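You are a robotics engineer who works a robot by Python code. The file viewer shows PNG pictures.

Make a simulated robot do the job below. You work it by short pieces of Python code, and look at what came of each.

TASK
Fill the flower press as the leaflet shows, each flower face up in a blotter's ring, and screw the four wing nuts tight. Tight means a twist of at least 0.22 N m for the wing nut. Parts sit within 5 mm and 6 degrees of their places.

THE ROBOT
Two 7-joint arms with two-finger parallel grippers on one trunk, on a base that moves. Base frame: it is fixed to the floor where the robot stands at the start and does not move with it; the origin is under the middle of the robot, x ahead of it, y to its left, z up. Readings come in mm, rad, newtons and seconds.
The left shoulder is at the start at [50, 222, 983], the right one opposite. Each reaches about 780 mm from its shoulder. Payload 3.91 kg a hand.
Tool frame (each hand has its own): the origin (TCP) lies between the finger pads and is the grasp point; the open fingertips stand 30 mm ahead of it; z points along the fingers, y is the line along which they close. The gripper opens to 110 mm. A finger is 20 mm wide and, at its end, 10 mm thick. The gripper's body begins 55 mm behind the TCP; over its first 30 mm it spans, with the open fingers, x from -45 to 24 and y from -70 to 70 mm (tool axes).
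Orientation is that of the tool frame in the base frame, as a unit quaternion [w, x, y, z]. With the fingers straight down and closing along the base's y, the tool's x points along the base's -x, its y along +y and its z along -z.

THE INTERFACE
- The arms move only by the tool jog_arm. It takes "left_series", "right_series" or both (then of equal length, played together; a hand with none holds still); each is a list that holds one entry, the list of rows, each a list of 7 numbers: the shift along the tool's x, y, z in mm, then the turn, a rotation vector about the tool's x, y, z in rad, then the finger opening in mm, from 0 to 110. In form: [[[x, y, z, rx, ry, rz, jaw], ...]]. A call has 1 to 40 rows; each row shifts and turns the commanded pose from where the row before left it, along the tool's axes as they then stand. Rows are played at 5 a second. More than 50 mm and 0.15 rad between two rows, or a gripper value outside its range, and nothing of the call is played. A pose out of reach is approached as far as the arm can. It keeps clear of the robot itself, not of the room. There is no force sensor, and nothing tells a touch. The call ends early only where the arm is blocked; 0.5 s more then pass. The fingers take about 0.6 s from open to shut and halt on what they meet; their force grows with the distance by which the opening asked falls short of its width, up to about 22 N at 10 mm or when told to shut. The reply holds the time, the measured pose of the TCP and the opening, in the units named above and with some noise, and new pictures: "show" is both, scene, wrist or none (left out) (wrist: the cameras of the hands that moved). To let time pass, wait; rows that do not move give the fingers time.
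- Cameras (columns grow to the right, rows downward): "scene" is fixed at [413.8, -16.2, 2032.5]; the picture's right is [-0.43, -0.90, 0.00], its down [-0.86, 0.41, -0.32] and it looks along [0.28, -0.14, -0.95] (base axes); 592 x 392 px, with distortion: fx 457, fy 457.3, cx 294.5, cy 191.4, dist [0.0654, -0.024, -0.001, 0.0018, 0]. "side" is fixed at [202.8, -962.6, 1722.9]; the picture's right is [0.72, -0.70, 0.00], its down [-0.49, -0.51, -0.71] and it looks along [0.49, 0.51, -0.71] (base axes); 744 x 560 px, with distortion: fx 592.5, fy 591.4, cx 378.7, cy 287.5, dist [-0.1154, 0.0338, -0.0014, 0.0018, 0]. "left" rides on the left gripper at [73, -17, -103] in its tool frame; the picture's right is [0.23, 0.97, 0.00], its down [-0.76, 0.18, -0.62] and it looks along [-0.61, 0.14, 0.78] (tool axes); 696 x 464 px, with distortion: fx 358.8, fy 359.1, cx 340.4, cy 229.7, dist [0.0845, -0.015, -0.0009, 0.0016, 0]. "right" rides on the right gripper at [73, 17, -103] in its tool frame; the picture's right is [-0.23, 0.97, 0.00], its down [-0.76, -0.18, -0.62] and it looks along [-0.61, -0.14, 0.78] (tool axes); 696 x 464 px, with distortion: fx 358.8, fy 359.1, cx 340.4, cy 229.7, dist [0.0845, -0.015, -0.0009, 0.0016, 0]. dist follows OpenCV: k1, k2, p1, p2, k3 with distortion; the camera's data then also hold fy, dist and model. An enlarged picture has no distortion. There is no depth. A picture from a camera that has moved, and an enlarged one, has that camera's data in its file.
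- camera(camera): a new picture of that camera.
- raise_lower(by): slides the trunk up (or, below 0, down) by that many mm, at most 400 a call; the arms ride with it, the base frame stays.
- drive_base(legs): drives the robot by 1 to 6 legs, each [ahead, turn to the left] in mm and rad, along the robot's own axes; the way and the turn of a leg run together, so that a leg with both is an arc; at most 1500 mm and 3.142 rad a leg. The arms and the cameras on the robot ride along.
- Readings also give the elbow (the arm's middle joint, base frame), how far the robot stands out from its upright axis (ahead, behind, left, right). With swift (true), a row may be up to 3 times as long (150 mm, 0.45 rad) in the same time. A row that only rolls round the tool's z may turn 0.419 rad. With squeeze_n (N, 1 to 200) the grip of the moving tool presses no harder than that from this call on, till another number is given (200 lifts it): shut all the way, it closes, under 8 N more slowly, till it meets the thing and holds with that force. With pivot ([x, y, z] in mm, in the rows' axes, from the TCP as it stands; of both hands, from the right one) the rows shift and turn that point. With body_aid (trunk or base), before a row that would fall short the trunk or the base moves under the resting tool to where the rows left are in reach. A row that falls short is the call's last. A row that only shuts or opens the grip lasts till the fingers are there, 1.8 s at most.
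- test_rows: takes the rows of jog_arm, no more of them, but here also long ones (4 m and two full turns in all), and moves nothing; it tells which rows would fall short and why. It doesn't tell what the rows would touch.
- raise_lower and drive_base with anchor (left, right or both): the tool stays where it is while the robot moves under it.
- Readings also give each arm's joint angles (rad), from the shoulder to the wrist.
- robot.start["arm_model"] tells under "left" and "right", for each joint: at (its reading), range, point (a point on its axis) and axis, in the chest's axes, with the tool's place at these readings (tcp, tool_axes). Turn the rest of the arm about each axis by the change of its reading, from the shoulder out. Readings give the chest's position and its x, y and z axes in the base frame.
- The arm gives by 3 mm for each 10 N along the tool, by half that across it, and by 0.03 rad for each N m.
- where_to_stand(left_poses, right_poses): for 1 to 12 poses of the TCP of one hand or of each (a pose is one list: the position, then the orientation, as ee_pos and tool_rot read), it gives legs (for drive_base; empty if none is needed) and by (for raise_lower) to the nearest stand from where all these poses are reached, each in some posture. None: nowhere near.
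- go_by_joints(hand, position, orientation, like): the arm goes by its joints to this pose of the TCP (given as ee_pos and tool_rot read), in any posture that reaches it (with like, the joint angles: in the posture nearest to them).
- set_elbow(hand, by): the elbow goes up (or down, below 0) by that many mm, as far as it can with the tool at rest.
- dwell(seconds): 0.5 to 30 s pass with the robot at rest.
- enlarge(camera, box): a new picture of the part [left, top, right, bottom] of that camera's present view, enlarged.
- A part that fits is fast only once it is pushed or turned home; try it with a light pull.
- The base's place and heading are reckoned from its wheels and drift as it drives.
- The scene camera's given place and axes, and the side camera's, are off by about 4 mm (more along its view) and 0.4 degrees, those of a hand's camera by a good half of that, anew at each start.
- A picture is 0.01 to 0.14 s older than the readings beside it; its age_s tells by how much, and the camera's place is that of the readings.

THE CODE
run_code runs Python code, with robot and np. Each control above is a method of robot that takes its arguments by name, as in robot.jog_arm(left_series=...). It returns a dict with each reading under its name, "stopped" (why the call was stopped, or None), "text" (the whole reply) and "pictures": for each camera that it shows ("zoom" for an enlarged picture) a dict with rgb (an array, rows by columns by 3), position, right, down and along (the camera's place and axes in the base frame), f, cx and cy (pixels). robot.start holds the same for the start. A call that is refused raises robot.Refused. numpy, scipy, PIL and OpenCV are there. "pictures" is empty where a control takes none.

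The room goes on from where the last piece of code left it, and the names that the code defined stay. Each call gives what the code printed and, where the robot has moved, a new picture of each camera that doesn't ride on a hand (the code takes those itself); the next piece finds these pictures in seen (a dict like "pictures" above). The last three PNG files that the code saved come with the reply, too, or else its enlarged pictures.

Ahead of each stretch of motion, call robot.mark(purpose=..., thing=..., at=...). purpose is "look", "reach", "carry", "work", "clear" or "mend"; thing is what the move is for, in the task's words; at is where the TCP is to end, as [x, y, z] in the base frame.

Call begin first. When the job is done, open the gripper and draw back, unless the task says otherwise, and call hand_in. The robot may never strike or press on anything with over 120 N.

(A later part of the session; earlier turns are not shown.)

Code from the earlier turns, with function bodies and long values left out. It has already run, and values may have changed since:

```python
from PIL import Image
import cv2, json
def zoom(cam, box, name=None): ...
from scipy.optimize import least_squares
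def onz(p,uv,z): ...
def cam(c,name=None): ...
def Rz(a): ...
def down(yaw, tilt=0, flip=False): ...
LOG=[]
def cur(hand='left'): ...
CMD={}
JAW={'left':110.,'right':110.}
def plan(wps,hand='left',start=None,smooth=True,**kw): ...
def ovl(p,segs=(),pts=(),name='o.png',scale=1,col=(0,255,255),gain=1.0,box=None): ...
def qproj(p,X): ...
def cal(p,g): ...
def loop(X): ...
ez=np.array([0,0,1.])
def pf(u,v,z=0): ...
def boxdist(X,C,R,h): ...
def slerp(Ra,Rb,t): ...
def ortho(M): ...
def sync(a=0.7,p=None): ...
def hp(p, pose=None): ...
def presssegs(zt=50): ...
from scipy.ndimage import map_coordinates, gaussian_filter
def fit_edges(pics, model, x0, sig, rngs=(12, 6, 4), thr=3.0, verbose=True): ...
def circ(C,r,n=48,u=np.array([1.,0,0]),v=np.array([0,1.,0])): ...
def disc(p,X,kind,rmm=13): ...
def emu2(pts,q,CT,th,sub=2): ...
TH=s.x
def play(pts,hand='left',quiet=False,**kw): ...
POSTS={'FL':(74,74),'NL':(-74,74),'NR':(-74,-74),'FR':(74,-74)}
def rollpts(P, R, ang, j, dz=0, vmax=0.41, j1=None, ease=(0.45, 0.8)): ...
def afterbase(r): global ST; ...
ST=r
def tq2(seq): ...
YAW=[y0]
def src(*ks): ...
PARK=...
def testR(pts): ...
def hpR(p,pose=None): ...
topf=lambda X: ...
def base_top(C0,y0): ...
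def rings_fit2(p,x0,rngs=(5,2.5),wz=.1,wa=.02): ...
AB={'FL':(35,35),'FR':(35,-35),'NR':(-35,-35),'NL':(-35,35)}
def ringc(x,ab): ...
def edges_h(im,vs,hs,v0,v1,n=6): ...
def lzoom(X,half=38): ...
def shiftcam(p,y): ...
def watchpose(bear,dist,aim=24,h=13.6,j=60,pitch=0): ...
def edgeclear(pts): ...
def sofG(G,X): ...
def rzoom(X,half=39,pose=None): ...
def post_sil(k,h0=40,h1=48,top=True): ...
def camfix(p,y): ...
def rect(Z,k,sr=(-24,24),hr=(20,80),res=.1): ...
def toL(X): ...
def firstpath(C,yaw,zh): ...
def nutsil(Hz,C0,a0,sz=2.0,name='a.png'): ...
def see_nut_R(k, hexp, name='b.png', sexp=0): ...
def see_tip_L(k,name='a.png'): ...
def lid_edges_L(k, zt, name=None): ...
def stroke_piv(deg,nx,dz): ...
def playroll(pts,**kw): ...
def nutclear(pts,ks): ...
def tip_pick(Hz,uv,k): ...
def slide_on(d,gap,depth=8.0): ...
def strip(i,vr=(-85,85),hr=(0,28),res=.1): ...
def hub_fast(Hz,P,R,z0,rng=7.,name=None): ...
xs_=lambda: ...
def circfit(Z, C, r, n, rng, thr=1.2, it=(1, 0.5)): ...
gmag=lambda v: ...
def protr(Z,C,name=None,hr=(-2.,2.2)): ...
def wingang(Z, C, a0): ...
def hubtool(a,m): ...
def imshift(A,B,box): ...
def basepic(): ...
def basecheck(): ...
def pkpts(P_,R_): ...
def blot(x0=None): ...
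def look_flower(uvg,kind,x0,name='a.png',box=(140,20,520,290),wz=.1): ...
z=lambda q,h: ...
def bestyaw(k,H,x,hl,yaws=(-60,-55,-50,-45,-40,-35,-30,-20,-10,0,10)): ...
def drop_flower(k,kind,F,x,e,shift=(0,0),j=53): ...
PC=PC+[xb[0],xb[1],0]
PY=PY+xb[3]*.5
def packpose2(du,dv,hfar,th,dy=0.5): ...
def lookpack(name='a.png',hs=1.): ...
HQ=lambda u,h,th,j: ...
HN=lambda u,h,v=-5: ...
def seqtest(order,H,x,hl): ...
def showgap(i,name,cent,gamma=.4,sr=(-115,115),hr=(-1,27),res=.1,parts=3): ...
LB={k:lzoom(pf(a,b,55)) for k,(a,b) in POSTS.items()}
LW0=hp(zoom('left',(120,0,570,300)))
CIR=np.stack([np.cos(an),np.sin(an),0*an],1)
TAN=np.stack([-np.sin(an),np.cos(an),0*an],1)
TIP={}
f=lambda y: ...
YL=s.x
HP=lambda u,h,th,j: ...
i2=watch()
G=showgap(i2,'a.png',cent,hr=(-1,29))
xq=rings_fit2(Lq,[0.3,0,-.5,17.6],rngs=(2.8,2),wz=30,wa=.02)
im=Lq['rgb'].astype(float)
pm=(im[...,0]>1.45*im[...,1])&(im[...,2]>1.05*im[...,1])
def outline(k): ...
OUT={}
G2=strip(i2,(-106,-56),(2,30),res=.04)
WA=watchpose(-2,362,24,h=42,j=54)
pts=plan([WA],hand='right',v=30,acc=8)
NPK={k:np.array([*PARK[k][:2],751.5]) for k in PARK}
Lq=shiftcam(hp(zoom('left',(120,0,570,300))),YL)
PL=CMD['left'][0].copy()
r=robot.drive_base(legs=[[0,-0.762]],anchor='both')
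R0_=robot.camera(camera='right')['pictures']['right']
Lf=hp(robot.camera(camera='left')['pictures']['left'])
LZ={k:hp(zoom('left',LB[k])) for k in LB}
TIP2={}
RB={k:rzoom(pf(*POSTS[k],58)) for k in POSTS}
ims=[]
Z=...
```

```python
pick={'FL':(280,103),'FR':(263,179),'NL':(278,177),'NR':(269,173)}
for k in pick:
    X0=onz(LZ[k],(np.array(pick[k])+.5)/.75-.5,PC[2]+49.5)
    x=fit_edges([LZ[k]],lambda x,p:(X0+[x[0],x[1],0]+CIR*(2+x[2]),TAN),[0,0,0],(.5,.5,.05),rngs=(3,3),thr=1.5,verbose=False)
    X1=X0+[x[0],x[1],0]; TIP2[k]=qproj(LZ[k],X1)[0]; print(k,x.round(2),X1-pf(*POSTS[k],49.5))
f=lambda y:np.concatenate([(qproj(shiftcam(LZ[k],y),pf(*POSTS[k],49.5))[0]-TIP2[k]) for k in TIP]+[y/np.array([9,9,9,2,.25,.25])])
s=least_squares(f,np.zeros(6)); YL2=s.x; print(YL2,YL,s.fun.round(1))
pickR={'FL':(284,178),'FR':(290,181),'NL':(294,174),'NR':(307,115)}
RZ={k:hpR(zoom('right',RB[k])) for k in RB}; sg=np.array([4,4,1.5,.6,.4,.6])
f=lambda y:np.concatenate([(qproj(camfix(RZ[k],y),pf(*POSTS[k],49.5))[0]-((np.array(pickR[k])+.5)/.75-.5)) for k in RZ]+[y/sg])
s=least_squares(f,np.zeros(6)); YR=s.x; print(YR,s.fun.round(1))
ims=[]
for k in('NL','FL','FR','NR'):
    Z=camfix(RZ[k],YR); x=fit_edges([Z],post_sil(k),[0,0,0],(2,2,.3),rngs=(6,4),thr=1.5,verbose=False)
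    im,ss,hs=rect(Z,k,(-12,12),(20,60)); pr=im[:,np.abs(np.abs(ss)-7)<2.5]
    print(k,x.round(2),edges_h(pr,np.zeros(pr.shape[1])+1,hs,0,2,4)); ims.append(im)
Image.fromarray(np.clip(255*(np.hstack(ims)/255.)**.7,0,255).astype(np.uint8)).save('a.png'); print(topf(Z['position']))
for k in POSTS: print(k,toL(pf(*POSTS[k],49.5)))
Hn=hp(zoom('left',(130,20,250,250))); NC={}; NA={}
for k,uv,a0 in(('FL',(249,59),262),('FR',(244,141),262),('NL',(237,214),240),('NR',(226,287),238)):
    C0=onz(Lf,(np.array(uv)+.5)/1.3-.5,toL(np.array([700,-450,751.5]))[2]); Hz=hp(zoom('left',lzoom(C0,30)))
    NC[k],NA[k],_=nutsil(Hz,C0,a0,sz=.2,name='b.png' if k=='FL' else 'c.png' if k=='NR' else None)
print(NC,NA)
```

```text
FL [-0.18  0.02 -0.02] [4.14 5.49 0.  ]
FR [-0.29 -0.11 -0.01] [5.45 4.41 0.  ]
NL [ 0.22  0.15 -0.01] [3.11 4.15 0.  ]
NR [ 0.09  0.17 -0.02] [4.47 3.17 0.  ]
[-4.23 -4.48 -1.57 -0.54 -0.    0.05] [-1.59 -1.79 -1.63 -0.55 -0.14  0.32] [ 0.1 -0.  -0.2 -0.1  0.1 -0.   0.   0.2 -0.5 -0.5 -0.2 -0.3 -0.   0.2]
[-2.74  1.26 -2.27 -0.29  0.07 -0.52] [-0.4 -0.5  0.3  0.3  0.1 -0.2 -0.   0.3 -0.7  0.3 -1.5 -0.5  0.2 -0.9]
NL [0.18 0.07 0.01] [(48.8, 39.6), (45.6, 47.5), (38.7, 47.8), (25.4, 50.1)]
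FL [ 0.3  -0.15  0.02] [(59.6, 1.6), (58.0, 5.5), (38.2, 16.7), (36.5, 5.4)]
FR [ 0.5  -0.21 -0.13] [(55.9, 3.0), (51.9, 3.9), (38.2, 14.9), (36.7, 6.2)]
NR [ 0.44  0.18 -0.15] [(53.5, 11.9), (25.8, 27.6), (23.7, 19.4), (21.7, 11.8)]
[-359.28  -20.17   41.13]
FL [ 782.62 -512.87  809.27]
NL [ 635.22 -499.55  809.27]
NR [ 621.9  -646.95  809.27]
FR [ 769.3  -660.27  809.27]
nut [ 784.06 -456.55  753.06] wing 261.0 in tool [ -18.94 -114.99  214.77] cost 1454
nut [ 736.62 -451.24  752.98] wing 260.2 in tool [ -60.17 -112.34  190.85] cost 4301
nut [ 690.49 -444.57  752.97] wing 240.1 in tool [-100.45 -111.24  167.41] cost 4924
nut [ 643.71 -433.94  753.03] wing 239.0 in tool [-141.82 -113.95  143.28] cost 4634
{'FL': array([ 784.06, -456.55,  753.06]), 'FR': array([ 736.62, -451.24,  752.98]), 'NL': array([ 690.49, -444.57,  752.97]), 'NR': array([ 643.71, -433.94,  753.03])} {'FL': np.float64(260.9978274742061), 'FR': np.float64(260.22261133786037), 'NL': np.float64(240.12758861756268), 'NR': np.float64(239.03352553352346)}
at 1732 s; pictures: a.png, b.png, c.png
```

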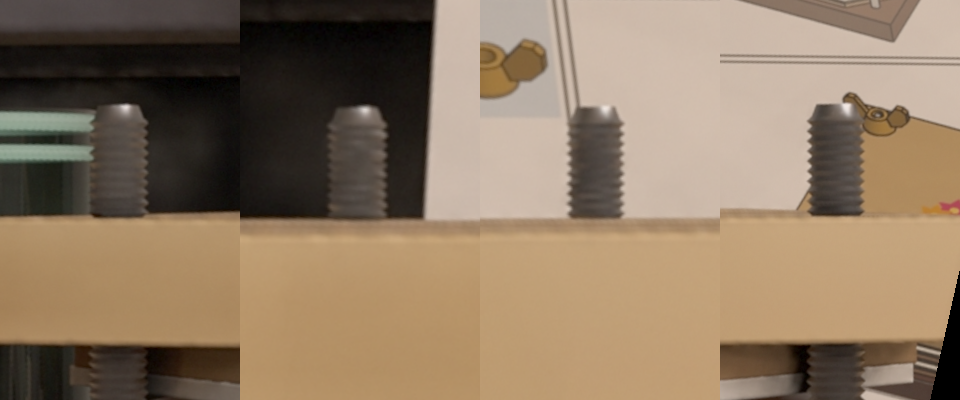

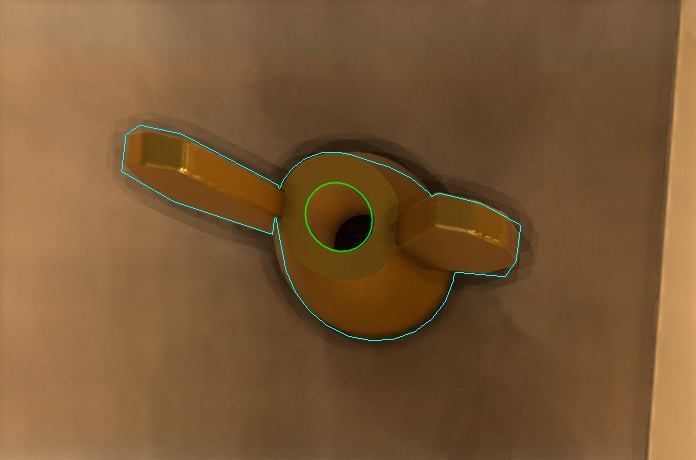

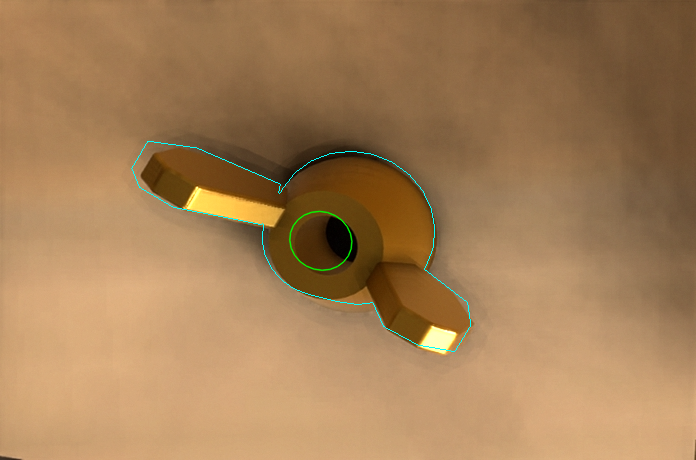

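```python
NC0={k:v.copy() for k,v in NC.items()}
NC={k:v+[0,0.4,-3.8] for k,v in NC0.items()}
TLp={k:toL(pf(*POSTS[k],49.5))+[0,0.5,-4.0] for k in POSTS}; NP={}; EO={}; PROT={}; WING={}; ZG={}; TURN={k:0. for k in POSTS}; X0={k:0. for k in POSTS}; HZ=[]
P,R=CMD['left']; pts=firstpath(NC['FL'],261,812); print(len(pts),tq2(pts),nutclear(pts,[]))
o=emu2(pts,ST['left_joint angles'],(np.array(ST['chest position']),ortho(np.array(ST['chest axes']).T)),TH)
for (q_,E,W_,e),p_ in list(zip(o,pts))[::3]+[(o[-1],pts[-1])]: print(p_[0].round(),q_.round(2),E.round(),round(e,1))
Pg=NC['FL']+ez*33; print('at the nut: clear of the lid',nutclear([(Pg,down(261,0,True),16)],[]))
for k in('FR','NL','NR'): print(k,nutclear([(NC[k]+ez*33,down(NA[k],0,True),16)],['FL','NL','FR','NR']))
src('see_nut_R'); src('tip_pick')
```

```text
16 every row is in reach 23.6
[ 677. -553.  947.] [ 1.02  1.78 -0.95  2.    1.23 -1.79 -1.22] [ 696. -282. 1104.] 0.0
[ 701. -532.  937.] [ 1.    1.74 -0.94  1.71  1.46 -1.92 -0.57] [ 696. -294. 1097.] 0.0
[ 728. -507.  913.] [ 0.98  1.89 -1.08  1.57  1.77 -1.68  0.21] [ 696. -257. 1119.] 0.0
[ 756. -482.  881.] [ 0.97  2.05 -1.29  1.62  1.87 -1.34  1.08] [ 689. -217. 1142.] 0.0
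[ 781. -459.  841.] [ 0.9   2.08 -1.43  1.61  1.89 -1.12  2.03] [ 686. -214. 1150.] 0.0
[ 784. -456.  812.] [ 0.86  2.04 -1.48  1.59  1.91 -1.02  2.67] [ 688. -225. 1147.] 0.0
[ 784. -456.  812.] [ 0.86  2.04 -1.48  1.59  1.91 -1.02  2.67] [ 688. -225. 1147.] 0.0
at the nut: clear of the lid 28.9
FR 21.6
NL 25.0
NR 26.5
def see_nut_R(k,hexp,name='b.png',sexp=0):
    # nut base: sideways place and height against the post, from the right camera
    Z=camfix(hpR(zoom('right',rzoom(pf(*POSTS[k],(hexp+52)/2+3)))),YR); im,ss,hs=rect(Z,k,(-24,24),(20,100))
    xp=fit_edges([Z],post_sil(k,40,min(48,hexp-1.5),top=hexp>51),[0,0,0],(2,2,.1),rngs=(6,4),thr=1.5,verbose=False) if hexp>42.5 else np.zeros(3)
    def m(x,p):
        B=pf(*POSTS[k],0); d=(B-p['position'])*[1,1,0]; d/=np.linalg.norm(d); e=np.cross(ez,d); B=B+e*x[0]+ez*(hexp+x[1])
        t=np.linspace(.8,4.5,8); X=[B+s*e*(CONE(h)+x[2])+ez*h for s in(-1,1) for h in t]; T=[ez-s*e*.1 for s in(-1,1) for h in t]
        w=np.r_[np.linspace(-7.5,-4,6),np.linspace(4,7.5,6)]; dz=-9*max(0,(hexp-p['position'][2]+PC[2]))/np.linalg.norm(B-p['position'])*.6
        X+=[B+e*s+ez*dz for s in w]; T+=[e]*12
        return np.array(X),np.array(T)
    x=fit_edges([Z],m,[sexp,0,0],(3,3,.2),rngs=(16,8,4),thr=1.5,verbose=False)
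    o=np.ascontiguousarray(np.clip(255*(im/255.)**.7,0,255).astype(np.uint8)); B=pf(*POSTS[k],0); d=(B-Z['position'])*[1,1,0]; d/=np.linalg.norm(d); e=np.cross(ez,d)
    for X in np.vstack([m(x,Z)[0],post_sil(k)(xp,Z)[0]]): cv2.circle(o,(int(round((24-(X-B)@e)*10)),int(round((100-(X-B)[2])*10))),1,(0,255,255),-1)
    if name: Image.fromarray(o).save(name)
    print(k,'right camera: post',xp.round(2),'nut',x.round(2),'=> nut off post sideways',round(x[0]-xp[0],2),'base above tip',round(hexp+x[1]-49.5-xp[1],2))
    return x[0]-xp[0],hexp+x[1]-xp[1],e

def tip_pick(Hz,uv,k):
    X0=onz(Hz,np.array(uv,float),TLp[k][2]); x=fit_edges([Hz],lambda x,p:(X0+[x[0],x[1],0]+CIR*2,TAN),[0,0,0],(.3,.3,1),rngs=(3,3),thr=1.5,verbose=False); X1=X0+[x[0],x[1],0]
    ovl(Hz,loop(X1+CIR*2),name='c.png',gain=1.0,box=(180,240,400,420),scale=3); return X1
at 1732 s; pictures: scene, side
```

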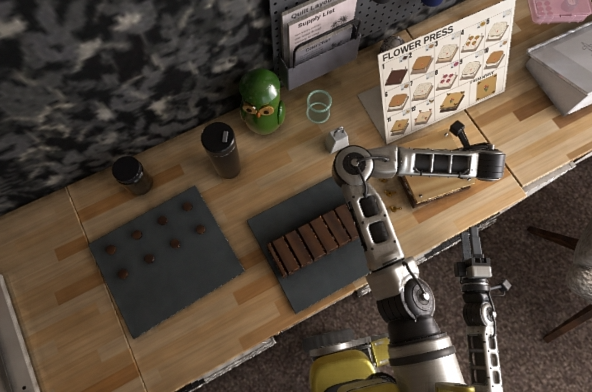

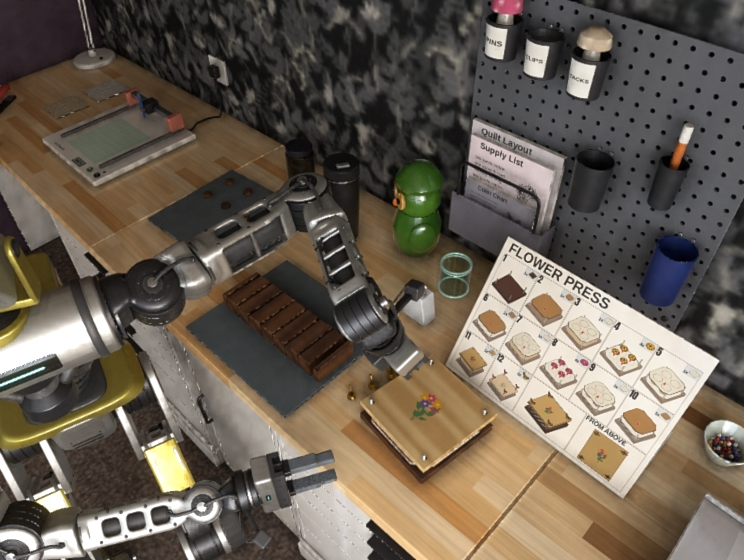

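```python
robot.mark(purpose='mend',thing='wing nut',at=[float(v) for v in NC['FL']+[0,0,33]])
play(pts,swift=True,squeeze_n=200); YAW[0]=261.; sync(0.7)
def hub3(z0,rng=7.,name='a.png',box=None):
    P,R=CMD['left']; Z=hp(zoom('left',box or ((260,70,425,180) if z0>42 else (260,100,425,210)))); a,q1,q2=hub_fast(Z,P,R,z0,rng=rng)
    C1,r1,e1=circfit(Z,P+R@a,6.2,gmag,.7,it=(1,.5,.3)); at=hubtool(R.T@(C1-P),{'r':[r1]})
    if name: ovl(Z,loop(circ(C1,r1)),name=name,scale=1.1,gain=1.4)
    print('hub in tool',at.round(2),'q',round(q1,2),round(q2,2),'rim',round(r1,2),round(e1,3),'at',(P+R@at).round(1)); return at,Z,q1,e1
at,Z,q1,e1=hub3(CMD['left'][0][2]-NC['FL'][2]); P,R=CMD['left']; aw=wingang(Z,P+R@at,261.); print(aw,ST['left_elbow'])
```

```text
t=1735.9 P [ 785.3 -457.   812. ] dP [ 1.24 -0.85  0.  ] dR [ 0.1   0.24 -0.01] jaw 15.9 q [ 0.93  2.04 -1.51  1.58  1.88 -1.06  2.67] elb [ 690. -220. 1137.] chest z 1067.9
sync [ 1.21 -0.73  0.76] [-0.    0.25  0.02]
hub in tool [-0.77  0.9  64.68] q 1.59 1.0 rim 6.2 0.012 at [ 783.9 -455.8  747.9]
262.62218213152744 [690.3, -220.1, 1137.1]
at 1736 s; pictures: scene, side, a.png
```

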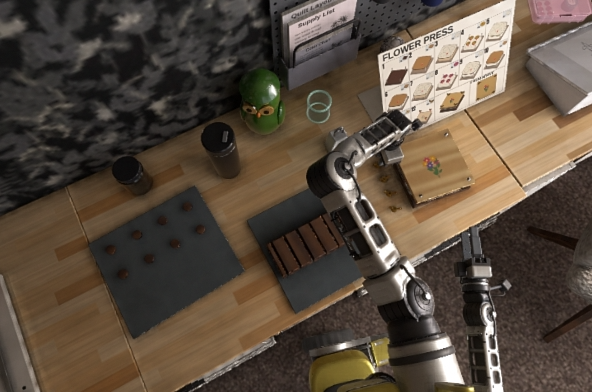

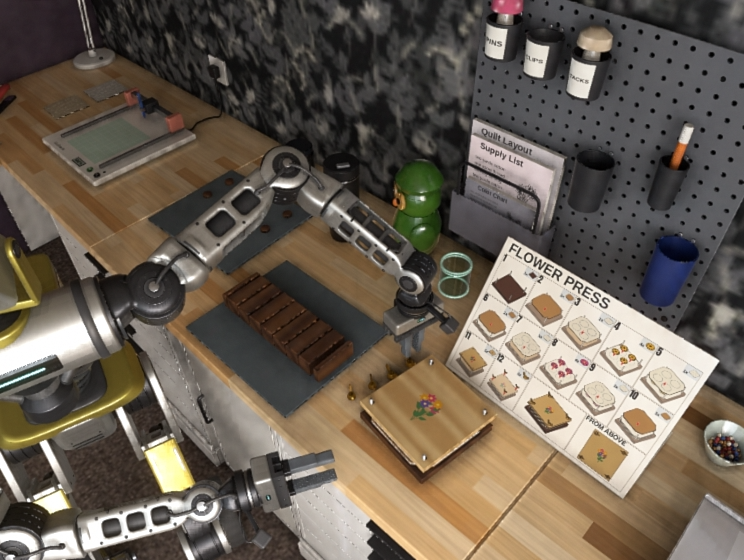

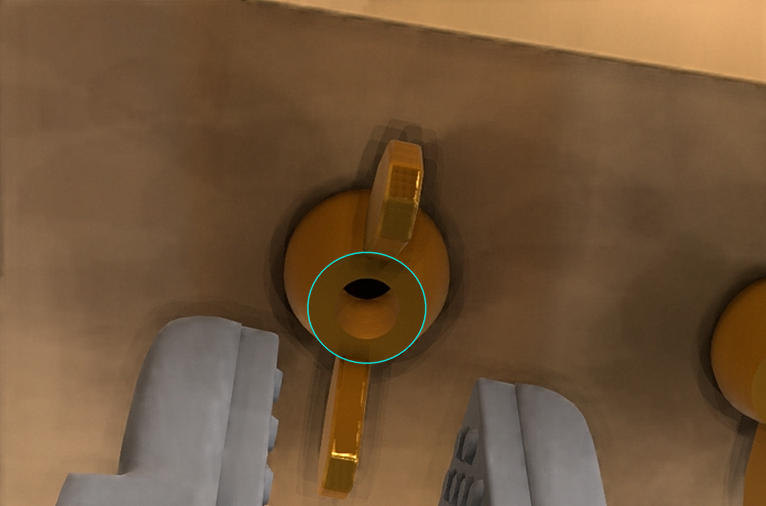

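```python
def pick2(at,aw,zt=33.2):
    P,R=CMD['left']; C=P+R@at; Rn=down(aw,0,True); Pg=C-Rn@[0,-.1,zt]; YAW[0]=aw
    play(plan([(Pg+ez*10,Rn,16),(Pg,Rn,16)],v=12,acc=6),quiet=True)
    a2,Z,q1,e1=hub3(zt,rng=3.5,name='c.png'); assert e1<.05 and 31.5<a2[2]<36.5 and np.abs(a2[:2]).max()<2.5
    P,R=CMD['left']; e_=a2-[0,-.1,zt]; e_=e_ if (np.linalg.norm(e_[:2])>.9 or abs(e_[2])>.7) else e_*0; P1=P+R@e_
    play(([(P1,R,16)]*2 if e_.any() else [])+[(P1,R,0)],quiet=True); print('opening',ST['left_opening'],'nut in tool about',(a2-e_).round(1)); assert 1.5<ST['left_opening']<4
    return a2-e_
def carry2(k,yaw,others):
    P,R=CMD['left']; Ph=TLp[k]+ez*(43.6+23); R1=down(yaw,0,True); z=lambda q,h:np.array([q[0],q[1],h]); d=Ph-P; L=np.linalg.norm(d[:2]); top=Ph[2]+(12 if others and L>100 else 1)
    wps=[(P+ez*30,R,0),(z(P+d*.02,848),R,0),(z(P+d*.14,top-7),slerp(R,R1,.2),0),(z(P+d*.55,top),slerp(R,R1,.6),0),(z(P+d*.93,(top+Ph[2])/2),R1,0),(Ph,R1,0)]
    pts=plan(wps,v=36,acc=10); s=tq2(pts)
    cl=min([99]+[np.hypot(max(np.linalg.norm((p[0]-TLp[o_])[:2])-19.5-19.5,0),max(p[0][2]-44-TLp[o_][2]-12.5,0)) for p in pts for o_ in others])
    cl2=min(boxdist((p[0]-ez*44)[None],toL(pf(0,0,20))-ez*5,Rz(PY+.54),[90+19,90+19,19]).min() for p in pts)
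    print(len(pts),s,'clear of other nuts',round(cl,1),'of the lid',round(cl2,1)); assert 'every' in s and cl>5 and cl2>3
    robot.mark(purpose='mend',thing='wing nut',at=[float(v) for v in TLp[k]+ez*35])
    play(pts); YAW[0]=yaw; sync(0.5)
for kk in TLp: TLp[kk]=TLp[kk]+[0,.3,-1.0]
NT=pick2(at,aw)
k='FL'; carry2(k,262.,[])
X1,Hz=see_tip_L(k); ds,hn,e=see_nut_R(k,72.5)
```

```text
hub in tool [-0.18 -0.38 33.34] q 1.72 1.0 rim 6.24 0.029 at [ 784.2 -455.6  747.7]
opening 2.5 nut in tool about [-0.2 -0.4 33.3]
7 every row is in reach clear of other nuts 99 of the lid 21.6
t=1739.6 P [ 782.2 -510.4  871. ] dP [-0.42  1.67  0.13] dR [-0.25 -0.06  0.13] jaw 2.5 q [ 0.85  1.96 -1.21  1.48  1.86 -1.29  2.74] elb [ 692. -248. 1134.] chest z 1068.0
sync [0.   1.2  1.25] [-0.22 -0.04  0.1 ]
tip [ 782.17 -512.54  804.27] in tool [ 1.    0.34 67.23]
FL right camera: post [ 0.28 -0.44  0.03] nut [ 1.13 -2.17  0.8 ] => nut off post sideways 0.84 base above tip 21.27
at 1740 s; pictures: scene, side, c.png, a.png, b.png
```

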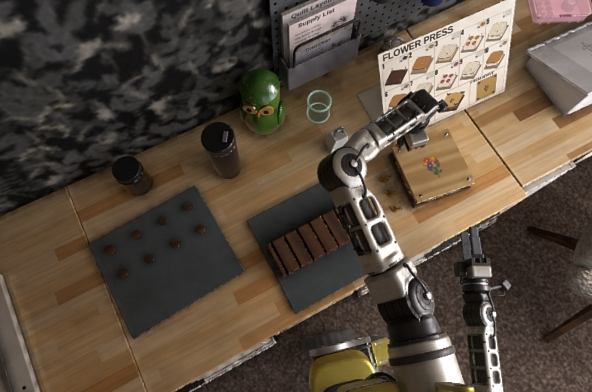

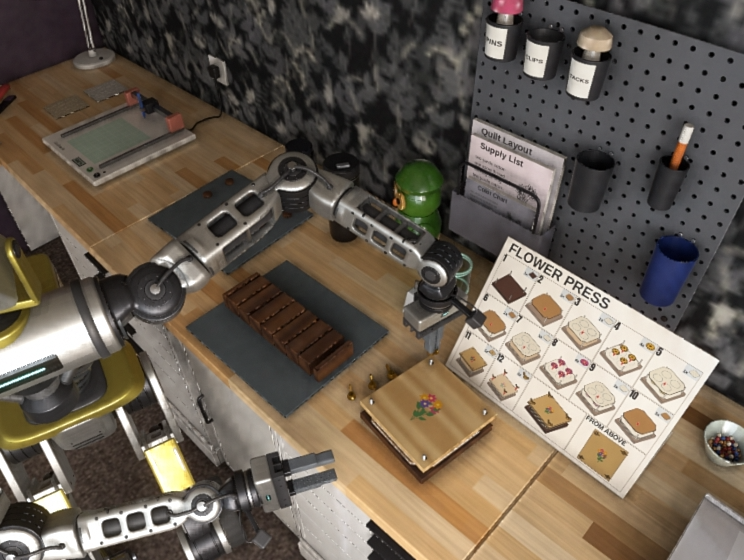

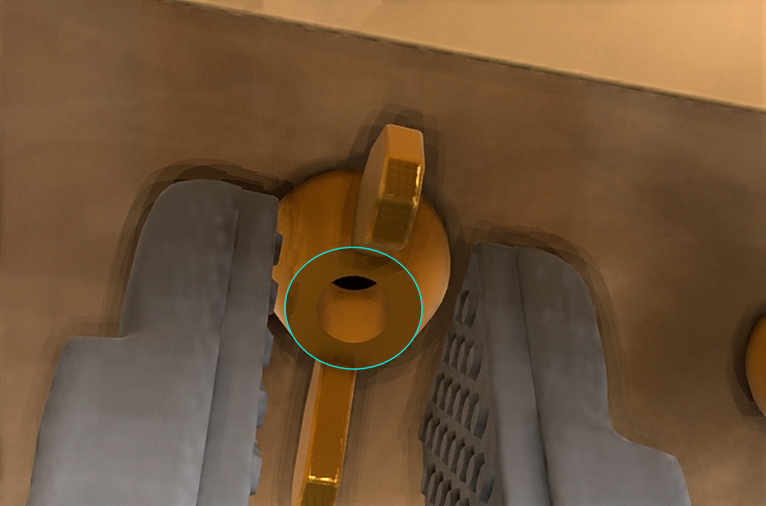

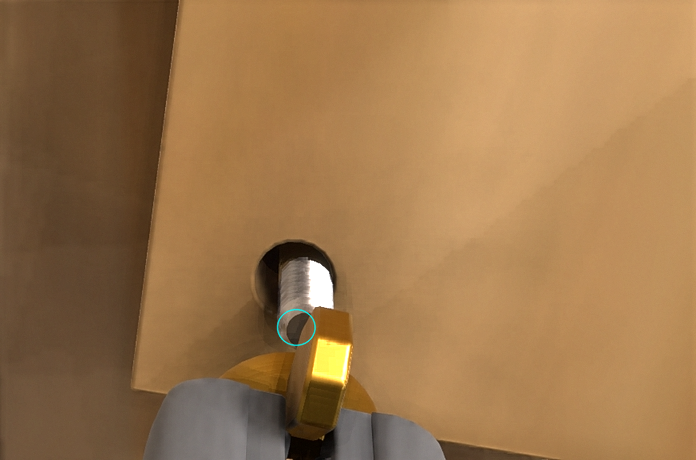

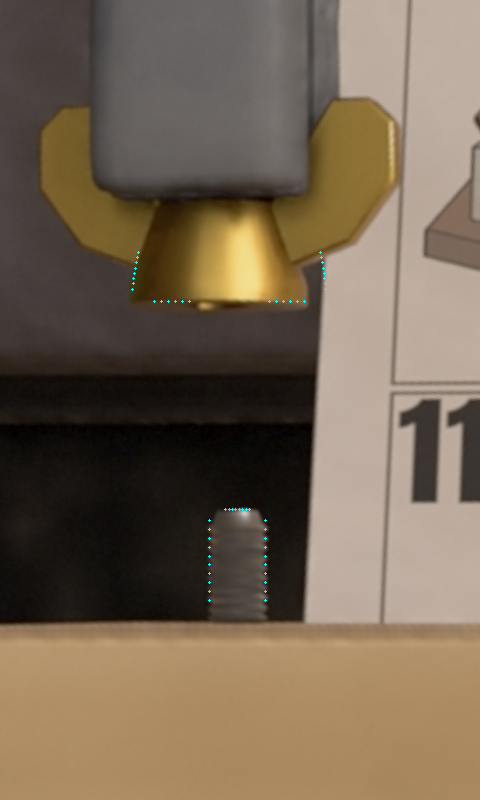

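```python
def see_nut2(k,hexp,name='b.png'):
    Z=camfix(hpR(zoom('right',rzoom(pf(*POSTS[k],(hexp+52)/2+3)))),YR); im,ss,hs=rect(Z,k,(-24,24),(20,100))
    xp=fit_edges([Z],post_sil(k,40,min(47.5,hexp-2.5),top=hexp>51),[0.3,-.2,0],(2,2,.1),rngs=(6,4),thr=1.5,verbose=False)
    g=gaussian_filter(im,(1,1,0)); br=(g[...,2]/(g[...,0]+2)<.47)&(g[...,0]>35)
    band=br[:,(np.abs(ss)<7.5)&(np.abs(ss)>4.4)].mean(1); rows=np.where((band>.6)&(hs>max(39.8,hexp-5))&(hs<hexp+5))[0]; hb=hs[rows.max()]
    ed=[]
    for h in np.arange(1.0,3.6,.3):
        i=np.argmin(abs(hs-hb-h)); row=br[i]; c=np.argmin(abs(ss)); idx=np.where(row&(np.abs(ss)<13))[0]; ed.append((ss[idx.min()],ss[idx.max()]))
    ed=np.median(np.array(ed),0); sn=ed.mean()
    o=np.ascontiguousarray(np.clip(255*(im/255.)**.7,0,255).astype(np.uint8)); col=lambda s:int(round((24-s)*10)); row=lambda h:int(round((100-h)*10))
    for s_ in ed: cv2.line(o,(col(s_),row(hb+1)),(col(s_),row(hb+3.5)),(0,255,255),1)
    cv2.line(o,(col(sn+3),row(hb)),(col(sn-3),row(hb)),(0,255,255),1)
    for s_ in(-2.75,2.75): cv2.line(o,(col(xp[0]+s_),row(41)),(col(xp[0]+s_),row(45)),(255,0,0),1)
    cv2.line(o,(col(xp[0]+1),row(49.5+xp[1])),(col(xp[0]-1),row(49.5+xp[1])),(255,0,0),1)
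    if name: Image.fromarray(o).save(name)
    B=pf(*POSTS[k],0); d=(B-Z['position'])*[1,1,0]; d/=np.linalg.norm(d); e=np.cross(ez,d); hb+=9*max(0,hb-41)/np.linalg.norm(B-Z['position'])*.7
    print(k,'post',xp.round(2),'nut width',round(ed[0]-ed[1],1),'off post sideways',round(sn-xp[0],2),'base above tip',round(hb-49.5-xp[1],2))
    return sn-xp[0],hb-xp[1],e
ds,hn,e=see_nut2(k,70); assert abs(ds-1.75)<.5 and abs(hn-70.2)<1
X1=tip_pick(Hz,(305,330),k)
def hover_fix(k,X1,Hz,ds,hn,e):
    P,R=CMD['left']; zt=P[2]-(NT[2]+10.4)-(hn-49.5); o=Hz['position']; Xt=o+(X1-o)*((zt-o[2])/(X1-o)[2]); TLp[k]=Xt.copy()
    EO[k]=Xt-lid_edges_L(k,zt); t=R.T@(Xt-P); eL=Rz(-YL2[3])@e
    d=np.linalg.solve(np.array([eL[:2],R[:2,1]]),[-ds,t[1]+.1]); d=np.array([*d,0]); NTx=(R.T@(Xt-d-P))[0]
    print('tip in tool',t.round(2),'move',d.round(2),'nut x in tool',round(NTx,2),'edge offset',EO[k].round(2)); return d,NTx
def near_fix(k,ds,hn,e):
    P,R=CMD['left']; zt=P[2]-(NT[2]+10.4)-(hn-49.5); Xt=lid_edges_L(k,zt,'a.png')+EO[k]; TLp[k]=Xt.copy(); t=R.T@(Xt-P); eL=Rz(-YL2[3])@e
    d=np.linalg.solve(np.array([eL[:2],R[:2,1]]),[-ds,t[1]+.1]); d=np.array([*d,0]); NTx=(R.T@(Xt-d-P))[0]
    print('tip in tool',t.round(2),'move',d.round(2),'nut x in tool',round(NTx,2)); return d,NTx
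d,NTx=hover_fix(k,X1,Hz,ds,hn,e); assert np.linalg.norm(d)<3.5
P,R=CMD['left']; gap=hn-49.5
play(plan([(P+d*.9-ez*gap*.45,R,0),(P+d-ez*(gap-2.4),R,0)],v=9,acc=4))
ds,hn,e=see_nut2(k,51.9); d,NTx=near_fix(k,ds,hn,e)
```

```text
FL post [ 0.28 -0.45  0.03] nut width 17.4 off post sideways 2.02 base above tip 20.86
tip in tool [ 1.98  1.1  64.6 ] move [-1.52 -2.22  0.  ] nut x in tool -0.44 edge offset [-1.47 -0.01  0.  ]
t=1740.7 P [ 780.1 -514.   851.8] dP [-1.   -0.31 -1.24] dR [-0.05  0.03  0.09] jaw 2.5 q [ 0.85  1.93 -1.25  1.47  1.86 -1.24  2.75] elb [ 696. -251. 1130.] chest z 1067.9
FL post [ 0.27 -0.48  0.04] nut width 17.3 off post sideways -0.22 base above tip 1.81
tip in tool [-1.18 -1.11 45.56] move [1.06 0.35 0.  ] nut x in tool -0.68
at 1741 s; pictures: scene, side, c.png, b.png, a.png
```

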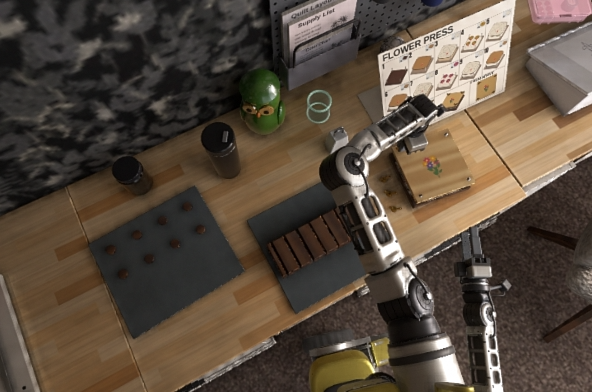

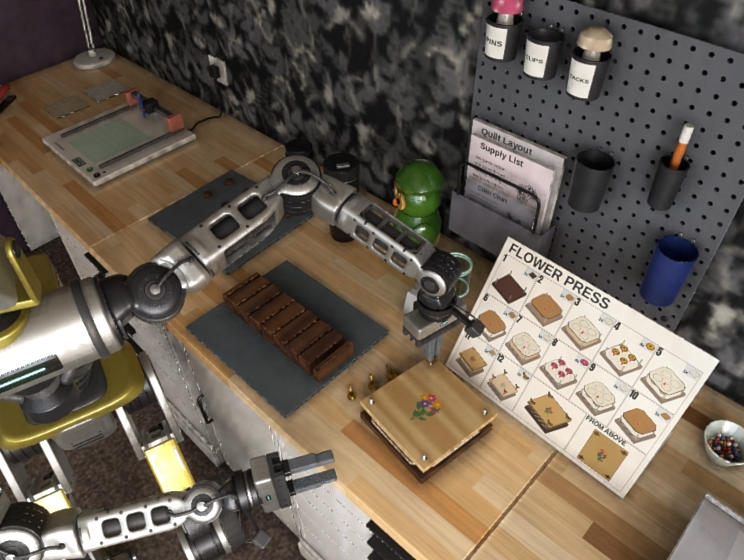

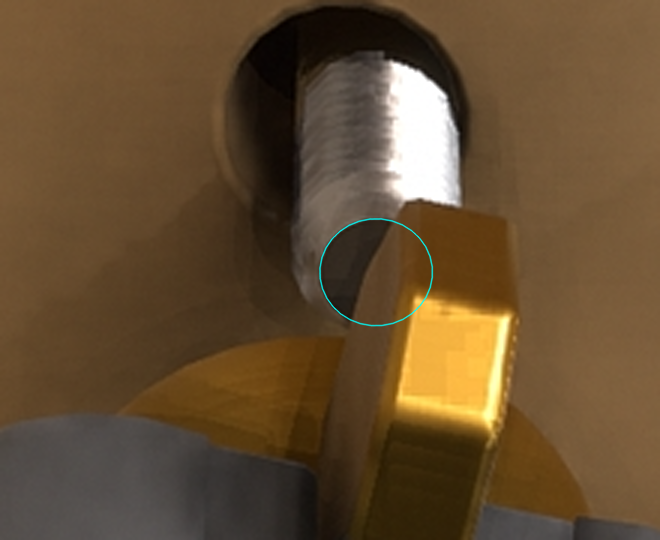

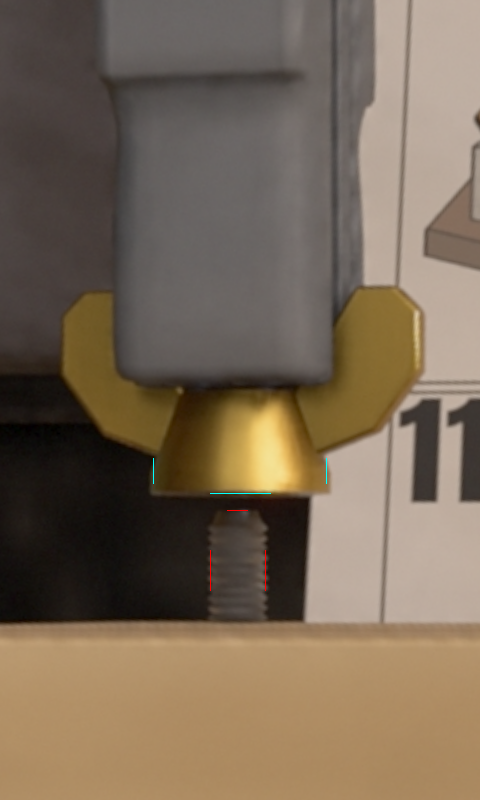

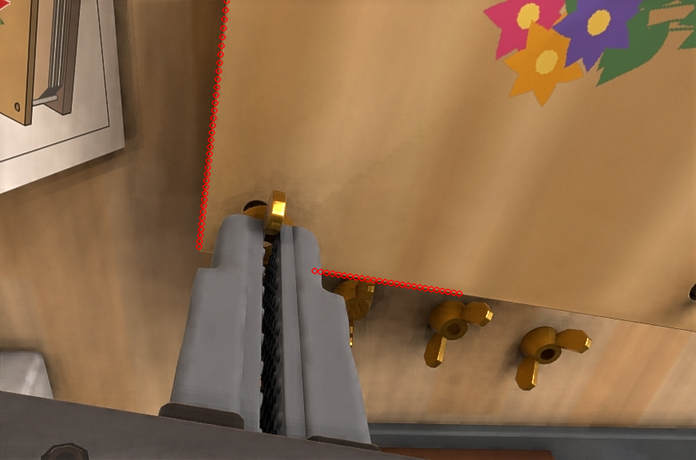

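```python
def gapv(k,name=None):
    # heights of the nut's base and of the lid's top beside the post, from the right camera
    Z=camfix(hpR(zoom('right',RB[k])),YR); im,ss,hs=rect(Z,k,(-16,16),(32,52),res=.04)
    lin=(im/255.)**2.2; m=(np.abs(ss)>4.2)&(np.abs(ss)<7.2); pr=gaussian_filter(lin[:,m].mean(1),(2,0)); g=np.linalg.norm(np.gradient(pr,axis=0),axis=1)/(pr.sum(1)**.3)
    pk=[i for i in range(3,len(g)-3) if g[i]==g[max(0,i-6):i+7].max() and 36<hs[i]<47]; pk=sorted(sorted(pk,key=lambda i:-g[i])[:4])
    sub=lambda i:hs[i]-.04*0.5*(g[i-1]-g[i+1])/(g[i-1]-2*g[i]+g[i+1]); out=[(round(float(sub(i)),2),round(float(g[i]*1000))) for i in pk]; print(k,'edges',out)
    if name: Image.fromarray(np.clip(255*(im/255.)**.7,0,255).astype(np.uint8)).save(name)
    return out
BP0=basepic()
slide_on(d*.9,hn-49.5,7.6); gapv(k,'a.png')
def first_stroke(k,nx,dz=1.0):
    deg=float(min(322,np.degrees(ST['left_joint angles'][6]+2.82))); pts,N=stroke_piv(deg,nx,dz); s=tq2(pts); assert 'every' in s,s
    NP[k]=N*[1,1,0]; playroll(pts); YAW[0]-=deg; TURN[k]+=deg; WING[k]=YAW[0]; print('turned',deg)
first_stroke(k,-0.4); gapv(k,'b.png'); basecheck()
```

```text
t=1742.3 P [ 780.7 -513.5  843.7] dP [-1.35 -0.12  0.07] dR [-0.23 -0.12  0.09] jaw 2.5 q [ 0.84  1.93 -1.27  1.47  1.86 -1.21  2.75] elb [ 692. -256. 1128.] chest z 1068.0
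FL edges [(41.99, 15), (37.64, 20), (36.72, 9), (36.06, 15)]
t=1745.9 P [ 780.  -512.9  844.1] dP [-2.34  0.49  1.47] dR [ 0.41 -0.15 -0.35] jaw 2.5 q [ 1.13  1.9  -1.43  1.47  1.74 -1.31 -2.8 ] elb [ 698. -244. 1103.] chest z 1069.4
turned 319.08019610835544
FL edges [(42.29, 4), (41.05, 15), (37.6, 22), (36.66, 8)]
base shift px (np.int64(0), np.int64(0), 0.99)
at 1746 s; pictures: scene, side, a.png, b.png
```

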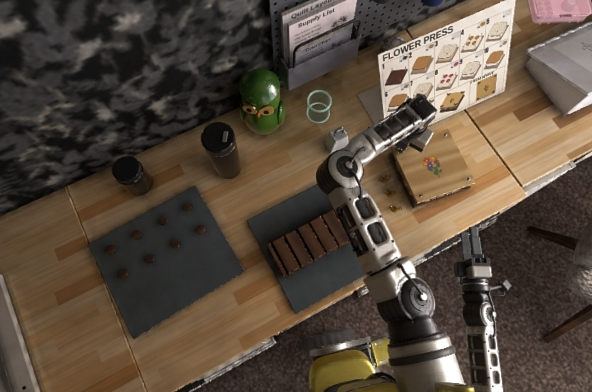

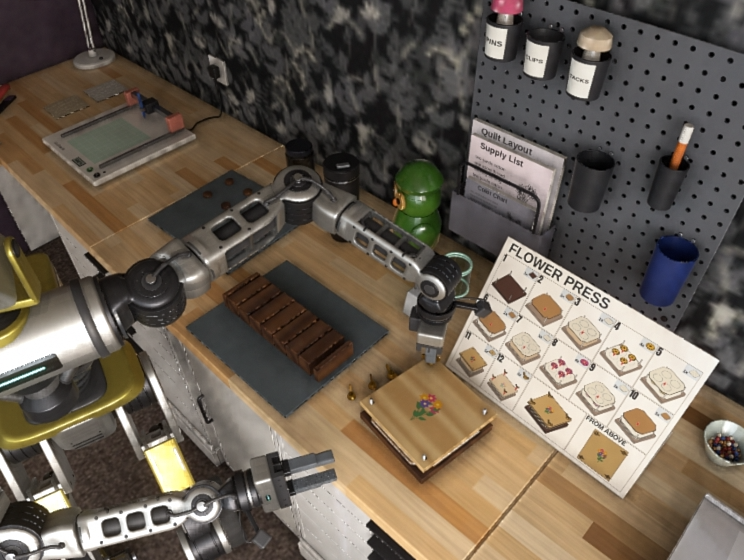

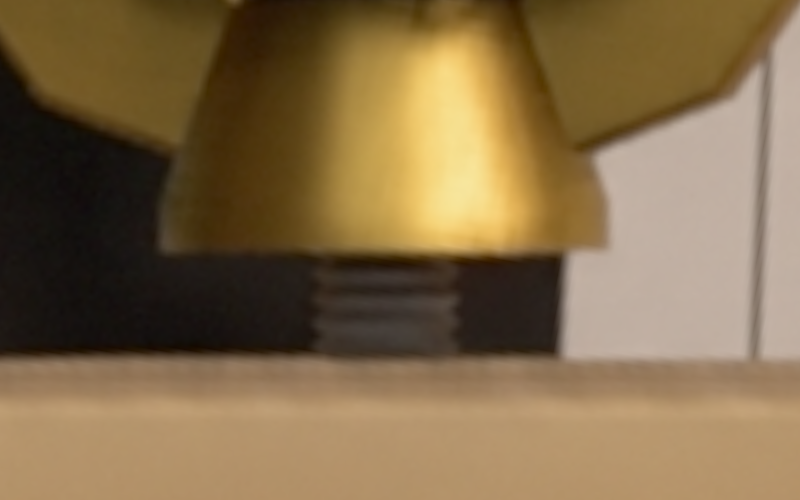

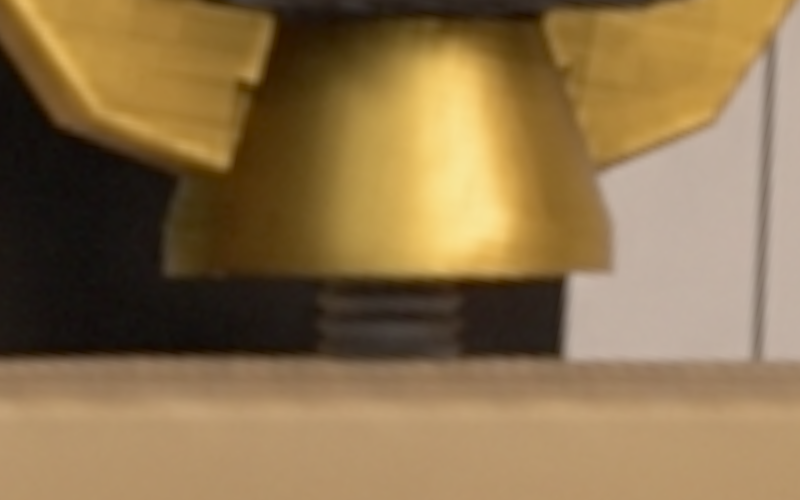

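```python
def backstroke(k,a=323,shift=(0,0,0),jo=44):
    P,R=CMD['left']; ro=rollpts(P,R,-np.radians(a),jo); n=len(ro); sh=np.array(shift,float)
    pts=[(P,R,jo)]+[(p+sh*(i+1)/n,r,j) for i,(p,r,j) in enumerate(ro)]; s=tq2(pts); assert 'every' in s,s
    playroll(pts,quiet=True); YAW[0]+=a
def looknut(k,pexp=None,z0=33.4,name='a.png',rng=4.5):
    P,R=CMD['left']; Z=hp(zoom('left',(260,100,425,210) if z0<42 else (260,80,425,190))); a,q1,q2=hub_fast(Z,P,R,z0,rng=rng)
    m=protr(Z,P+R@a,name=name,hr=(-3.2,2.2) if pexp is None else (pexp-.9,pexp+.9)); at=hubtool(R.T@(m['C']-P),m); aw=wingang(Z,m['C'],WING[k]); HZ.append((ST['time_s'],k,Z,P,R,z0,aw,m))
    print(ST['time_s'],k,'hub',at.round(1),round(q1,2),'tip out',m['h'],m['side'],m['r'],m['e'],'wings',round(aw,1),'exp',round(WING[k],1),'q7',ST['left_joint angles'][6]); assert m['e'][0]<.05
    WING[k]=aw; NP[k]=(P+R@at)*[1,1,0]; ZG[k]=(P+R@at)[2]+33.4; return at,m
def closing(k):
    # how far the wings are carried clockwise when the fingers shut
    return (WING[k]-YAW[0]+90)%180-90
def fwdstroke(k,at,deg,zt=33.4,j=0):
    P,R=CMD['left']; e_=at-[0,-.1,zt]; e_=e_*[.8,.8,1] if (np.linalg.norm(e_[:2])>1.1 or abs(e_[2])>.8) else e_*0; P1=P+R@e_; pre=closing(k); assert -8<pre<50,pre
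    pts=([(P1,R,JAW['left'])] if e_.any() else [])+[(P1,R,j)]+(rollpts(P1,R,np.radians(deg),j,dz=(deg+pre)/360) if deg>1 else []); s=tq2(pts); assert 'every' in s,s
    playroll(pts,quiet=True); YAW[0]-=deg; WING[k]=YAW[0]; TURN[k]+=deg+pre; PROT[k]=PROT.get(k,0)+(deg+pre)/360
    print('  ',ST['time_s'],k,'turned',round(pre),'+',round(deg),'tip out',round(PROT[k],2),'opening',ST['left_opening'],'dP',(cur()[0]-CMD['left'][0]).round(1),'q7',ST['left_joint angles'][6]); return (at-e_-[0,-.1,zt])
PROT[k]=-2.85; P,R=CMD['left']
backstroke(k,shift=(NP[k]-P)*[1,1,0]); at,m=looknut(k)
res=fwdstroke(k,at,323); gapv(k,'b.png'); assert ST['left_opening']<4.5
```

```text
1750.0 FL hub [-1.6  0.1 32.3] 1.57 tip out -2.276 0.008 [6.3, 2.04] [0.01, 0.008] wings -57.8 exp -57.1 q7 2.819
   1754.2 FL turned 36 + 323 tip out -1.85 opening 2.4 dP [-1.3 -2.  -0.2] q7 -2.808
FL edges [(39.96, 13), (38.32, 23), (37.09, 18), (36.33, 6)]
at 1754 s; pictures: scene, side, a.png, b.png
```

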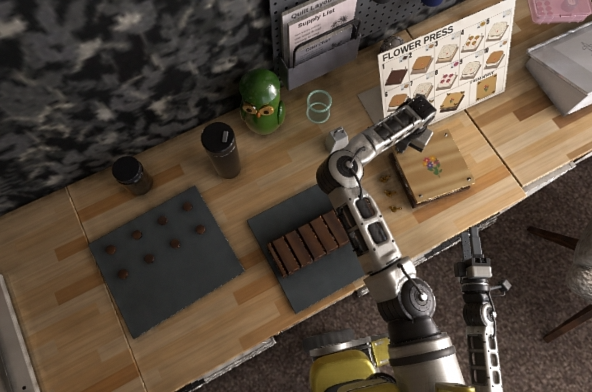

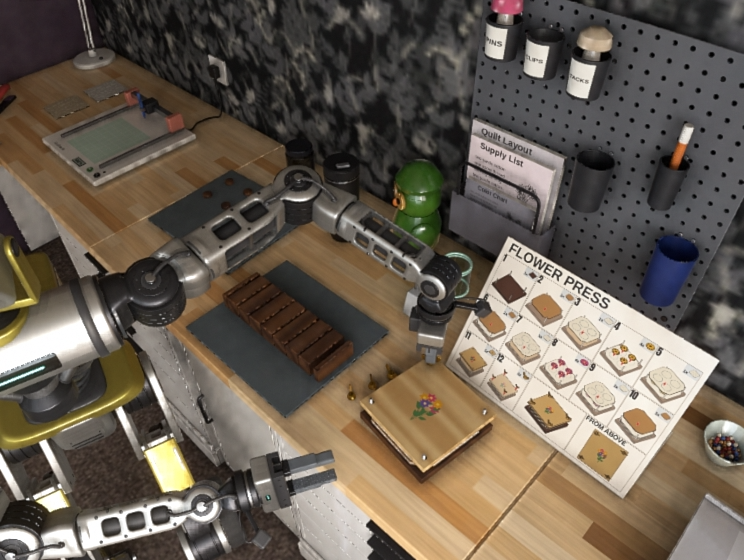

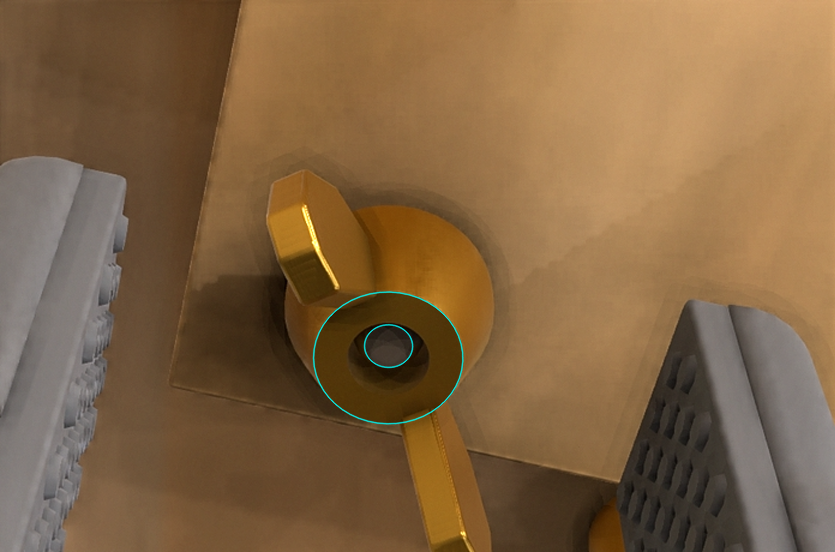

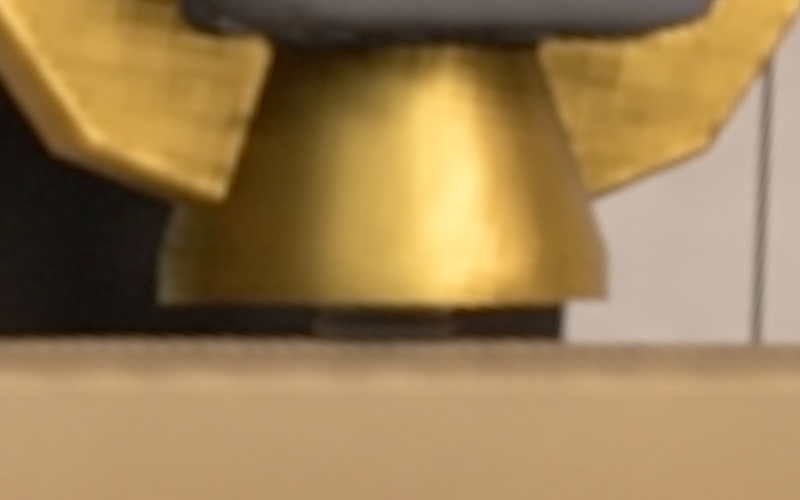

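```python
for kk in('NL','FR','NR'):
    Z=camfix(hpR(zoom('right',RB[kk])),YR); x=fit_edges([Z],post_sil(kk),[0,0,0],(2,2,.3),rngs=(10,6,4),thr=1.5,verbose=False); print(kk,x.round(2))
Z=hpR(zoom('right',RB['FL'])); print('leaflet shift px',imshift(RZ['FL']['rgb'],Z['rgb'],(20,20,250,200)),'px per mm at FL',Z['f']/445)
print(cur('right')[0]-CMD['right'][0],ST['chest position']); basecheck()
Image.fromarray(np.hstack([RZ['FL']['rgb'],Z['rgb']])).save('a.png')
```

```text
NL [ 0.31 -0.35 -0.07]
FR [ 0.84 -0.7  -0.15]
NR [ 0.72 -0.26 -0.15]
leaflet shift px (np.int64(2), np.int64(-1), 0.97) px per mm at FL 4.778202247191012
[-0.2  0.2  0.3] [193.8, -155.2, 1070.1]
base shift px (np.int64(0), np.int64(-3), 0.98)
at 1754 s; pictures: a.png
```

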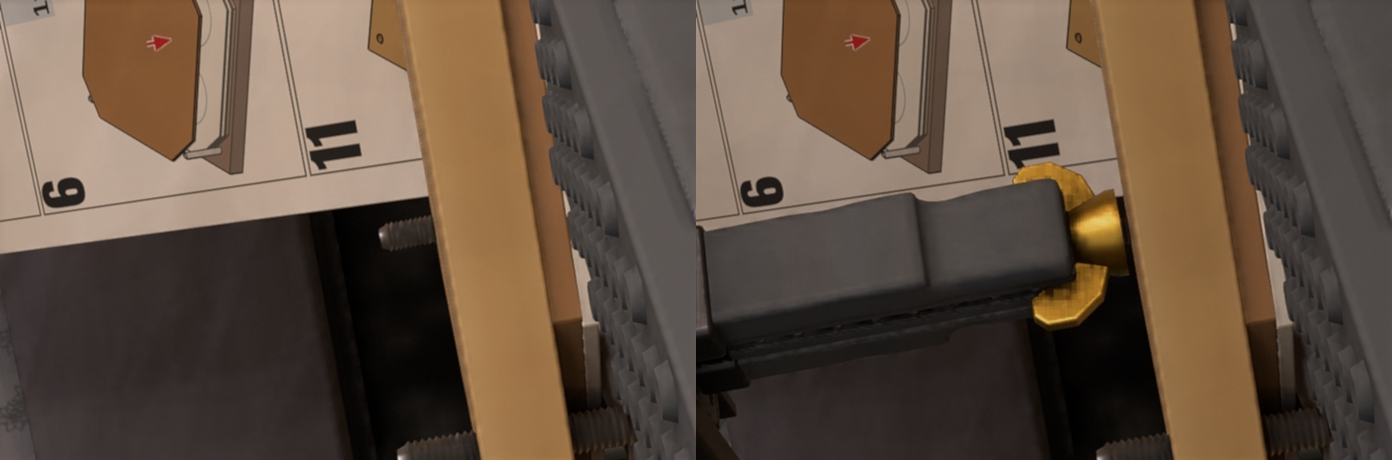

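```python
gapv(k,'a.png'); gapv(k)
S=cal(zoom('side',[345,350,505,490]),'side'); xb=fit_edges([S],base_top(PC,PY),[0,0,0,0],(3,3,.01,1.5),rngs=(6,4,3)); ovl(S,presssegs(49.5),name='b.png',scale=1.2)
```

```text
FL edges [(39.96, 12), (38.32, 21), (37.1, 16), (36.32, 5)]
FL edges [(39.96, 12), (38.32, 21), (37.08, 16), (36.33, 5)]
fit [-0.05  0.22  0.    0.07] n [60] med 0.04
at 1754 s; pictures: a.png, b.png
```

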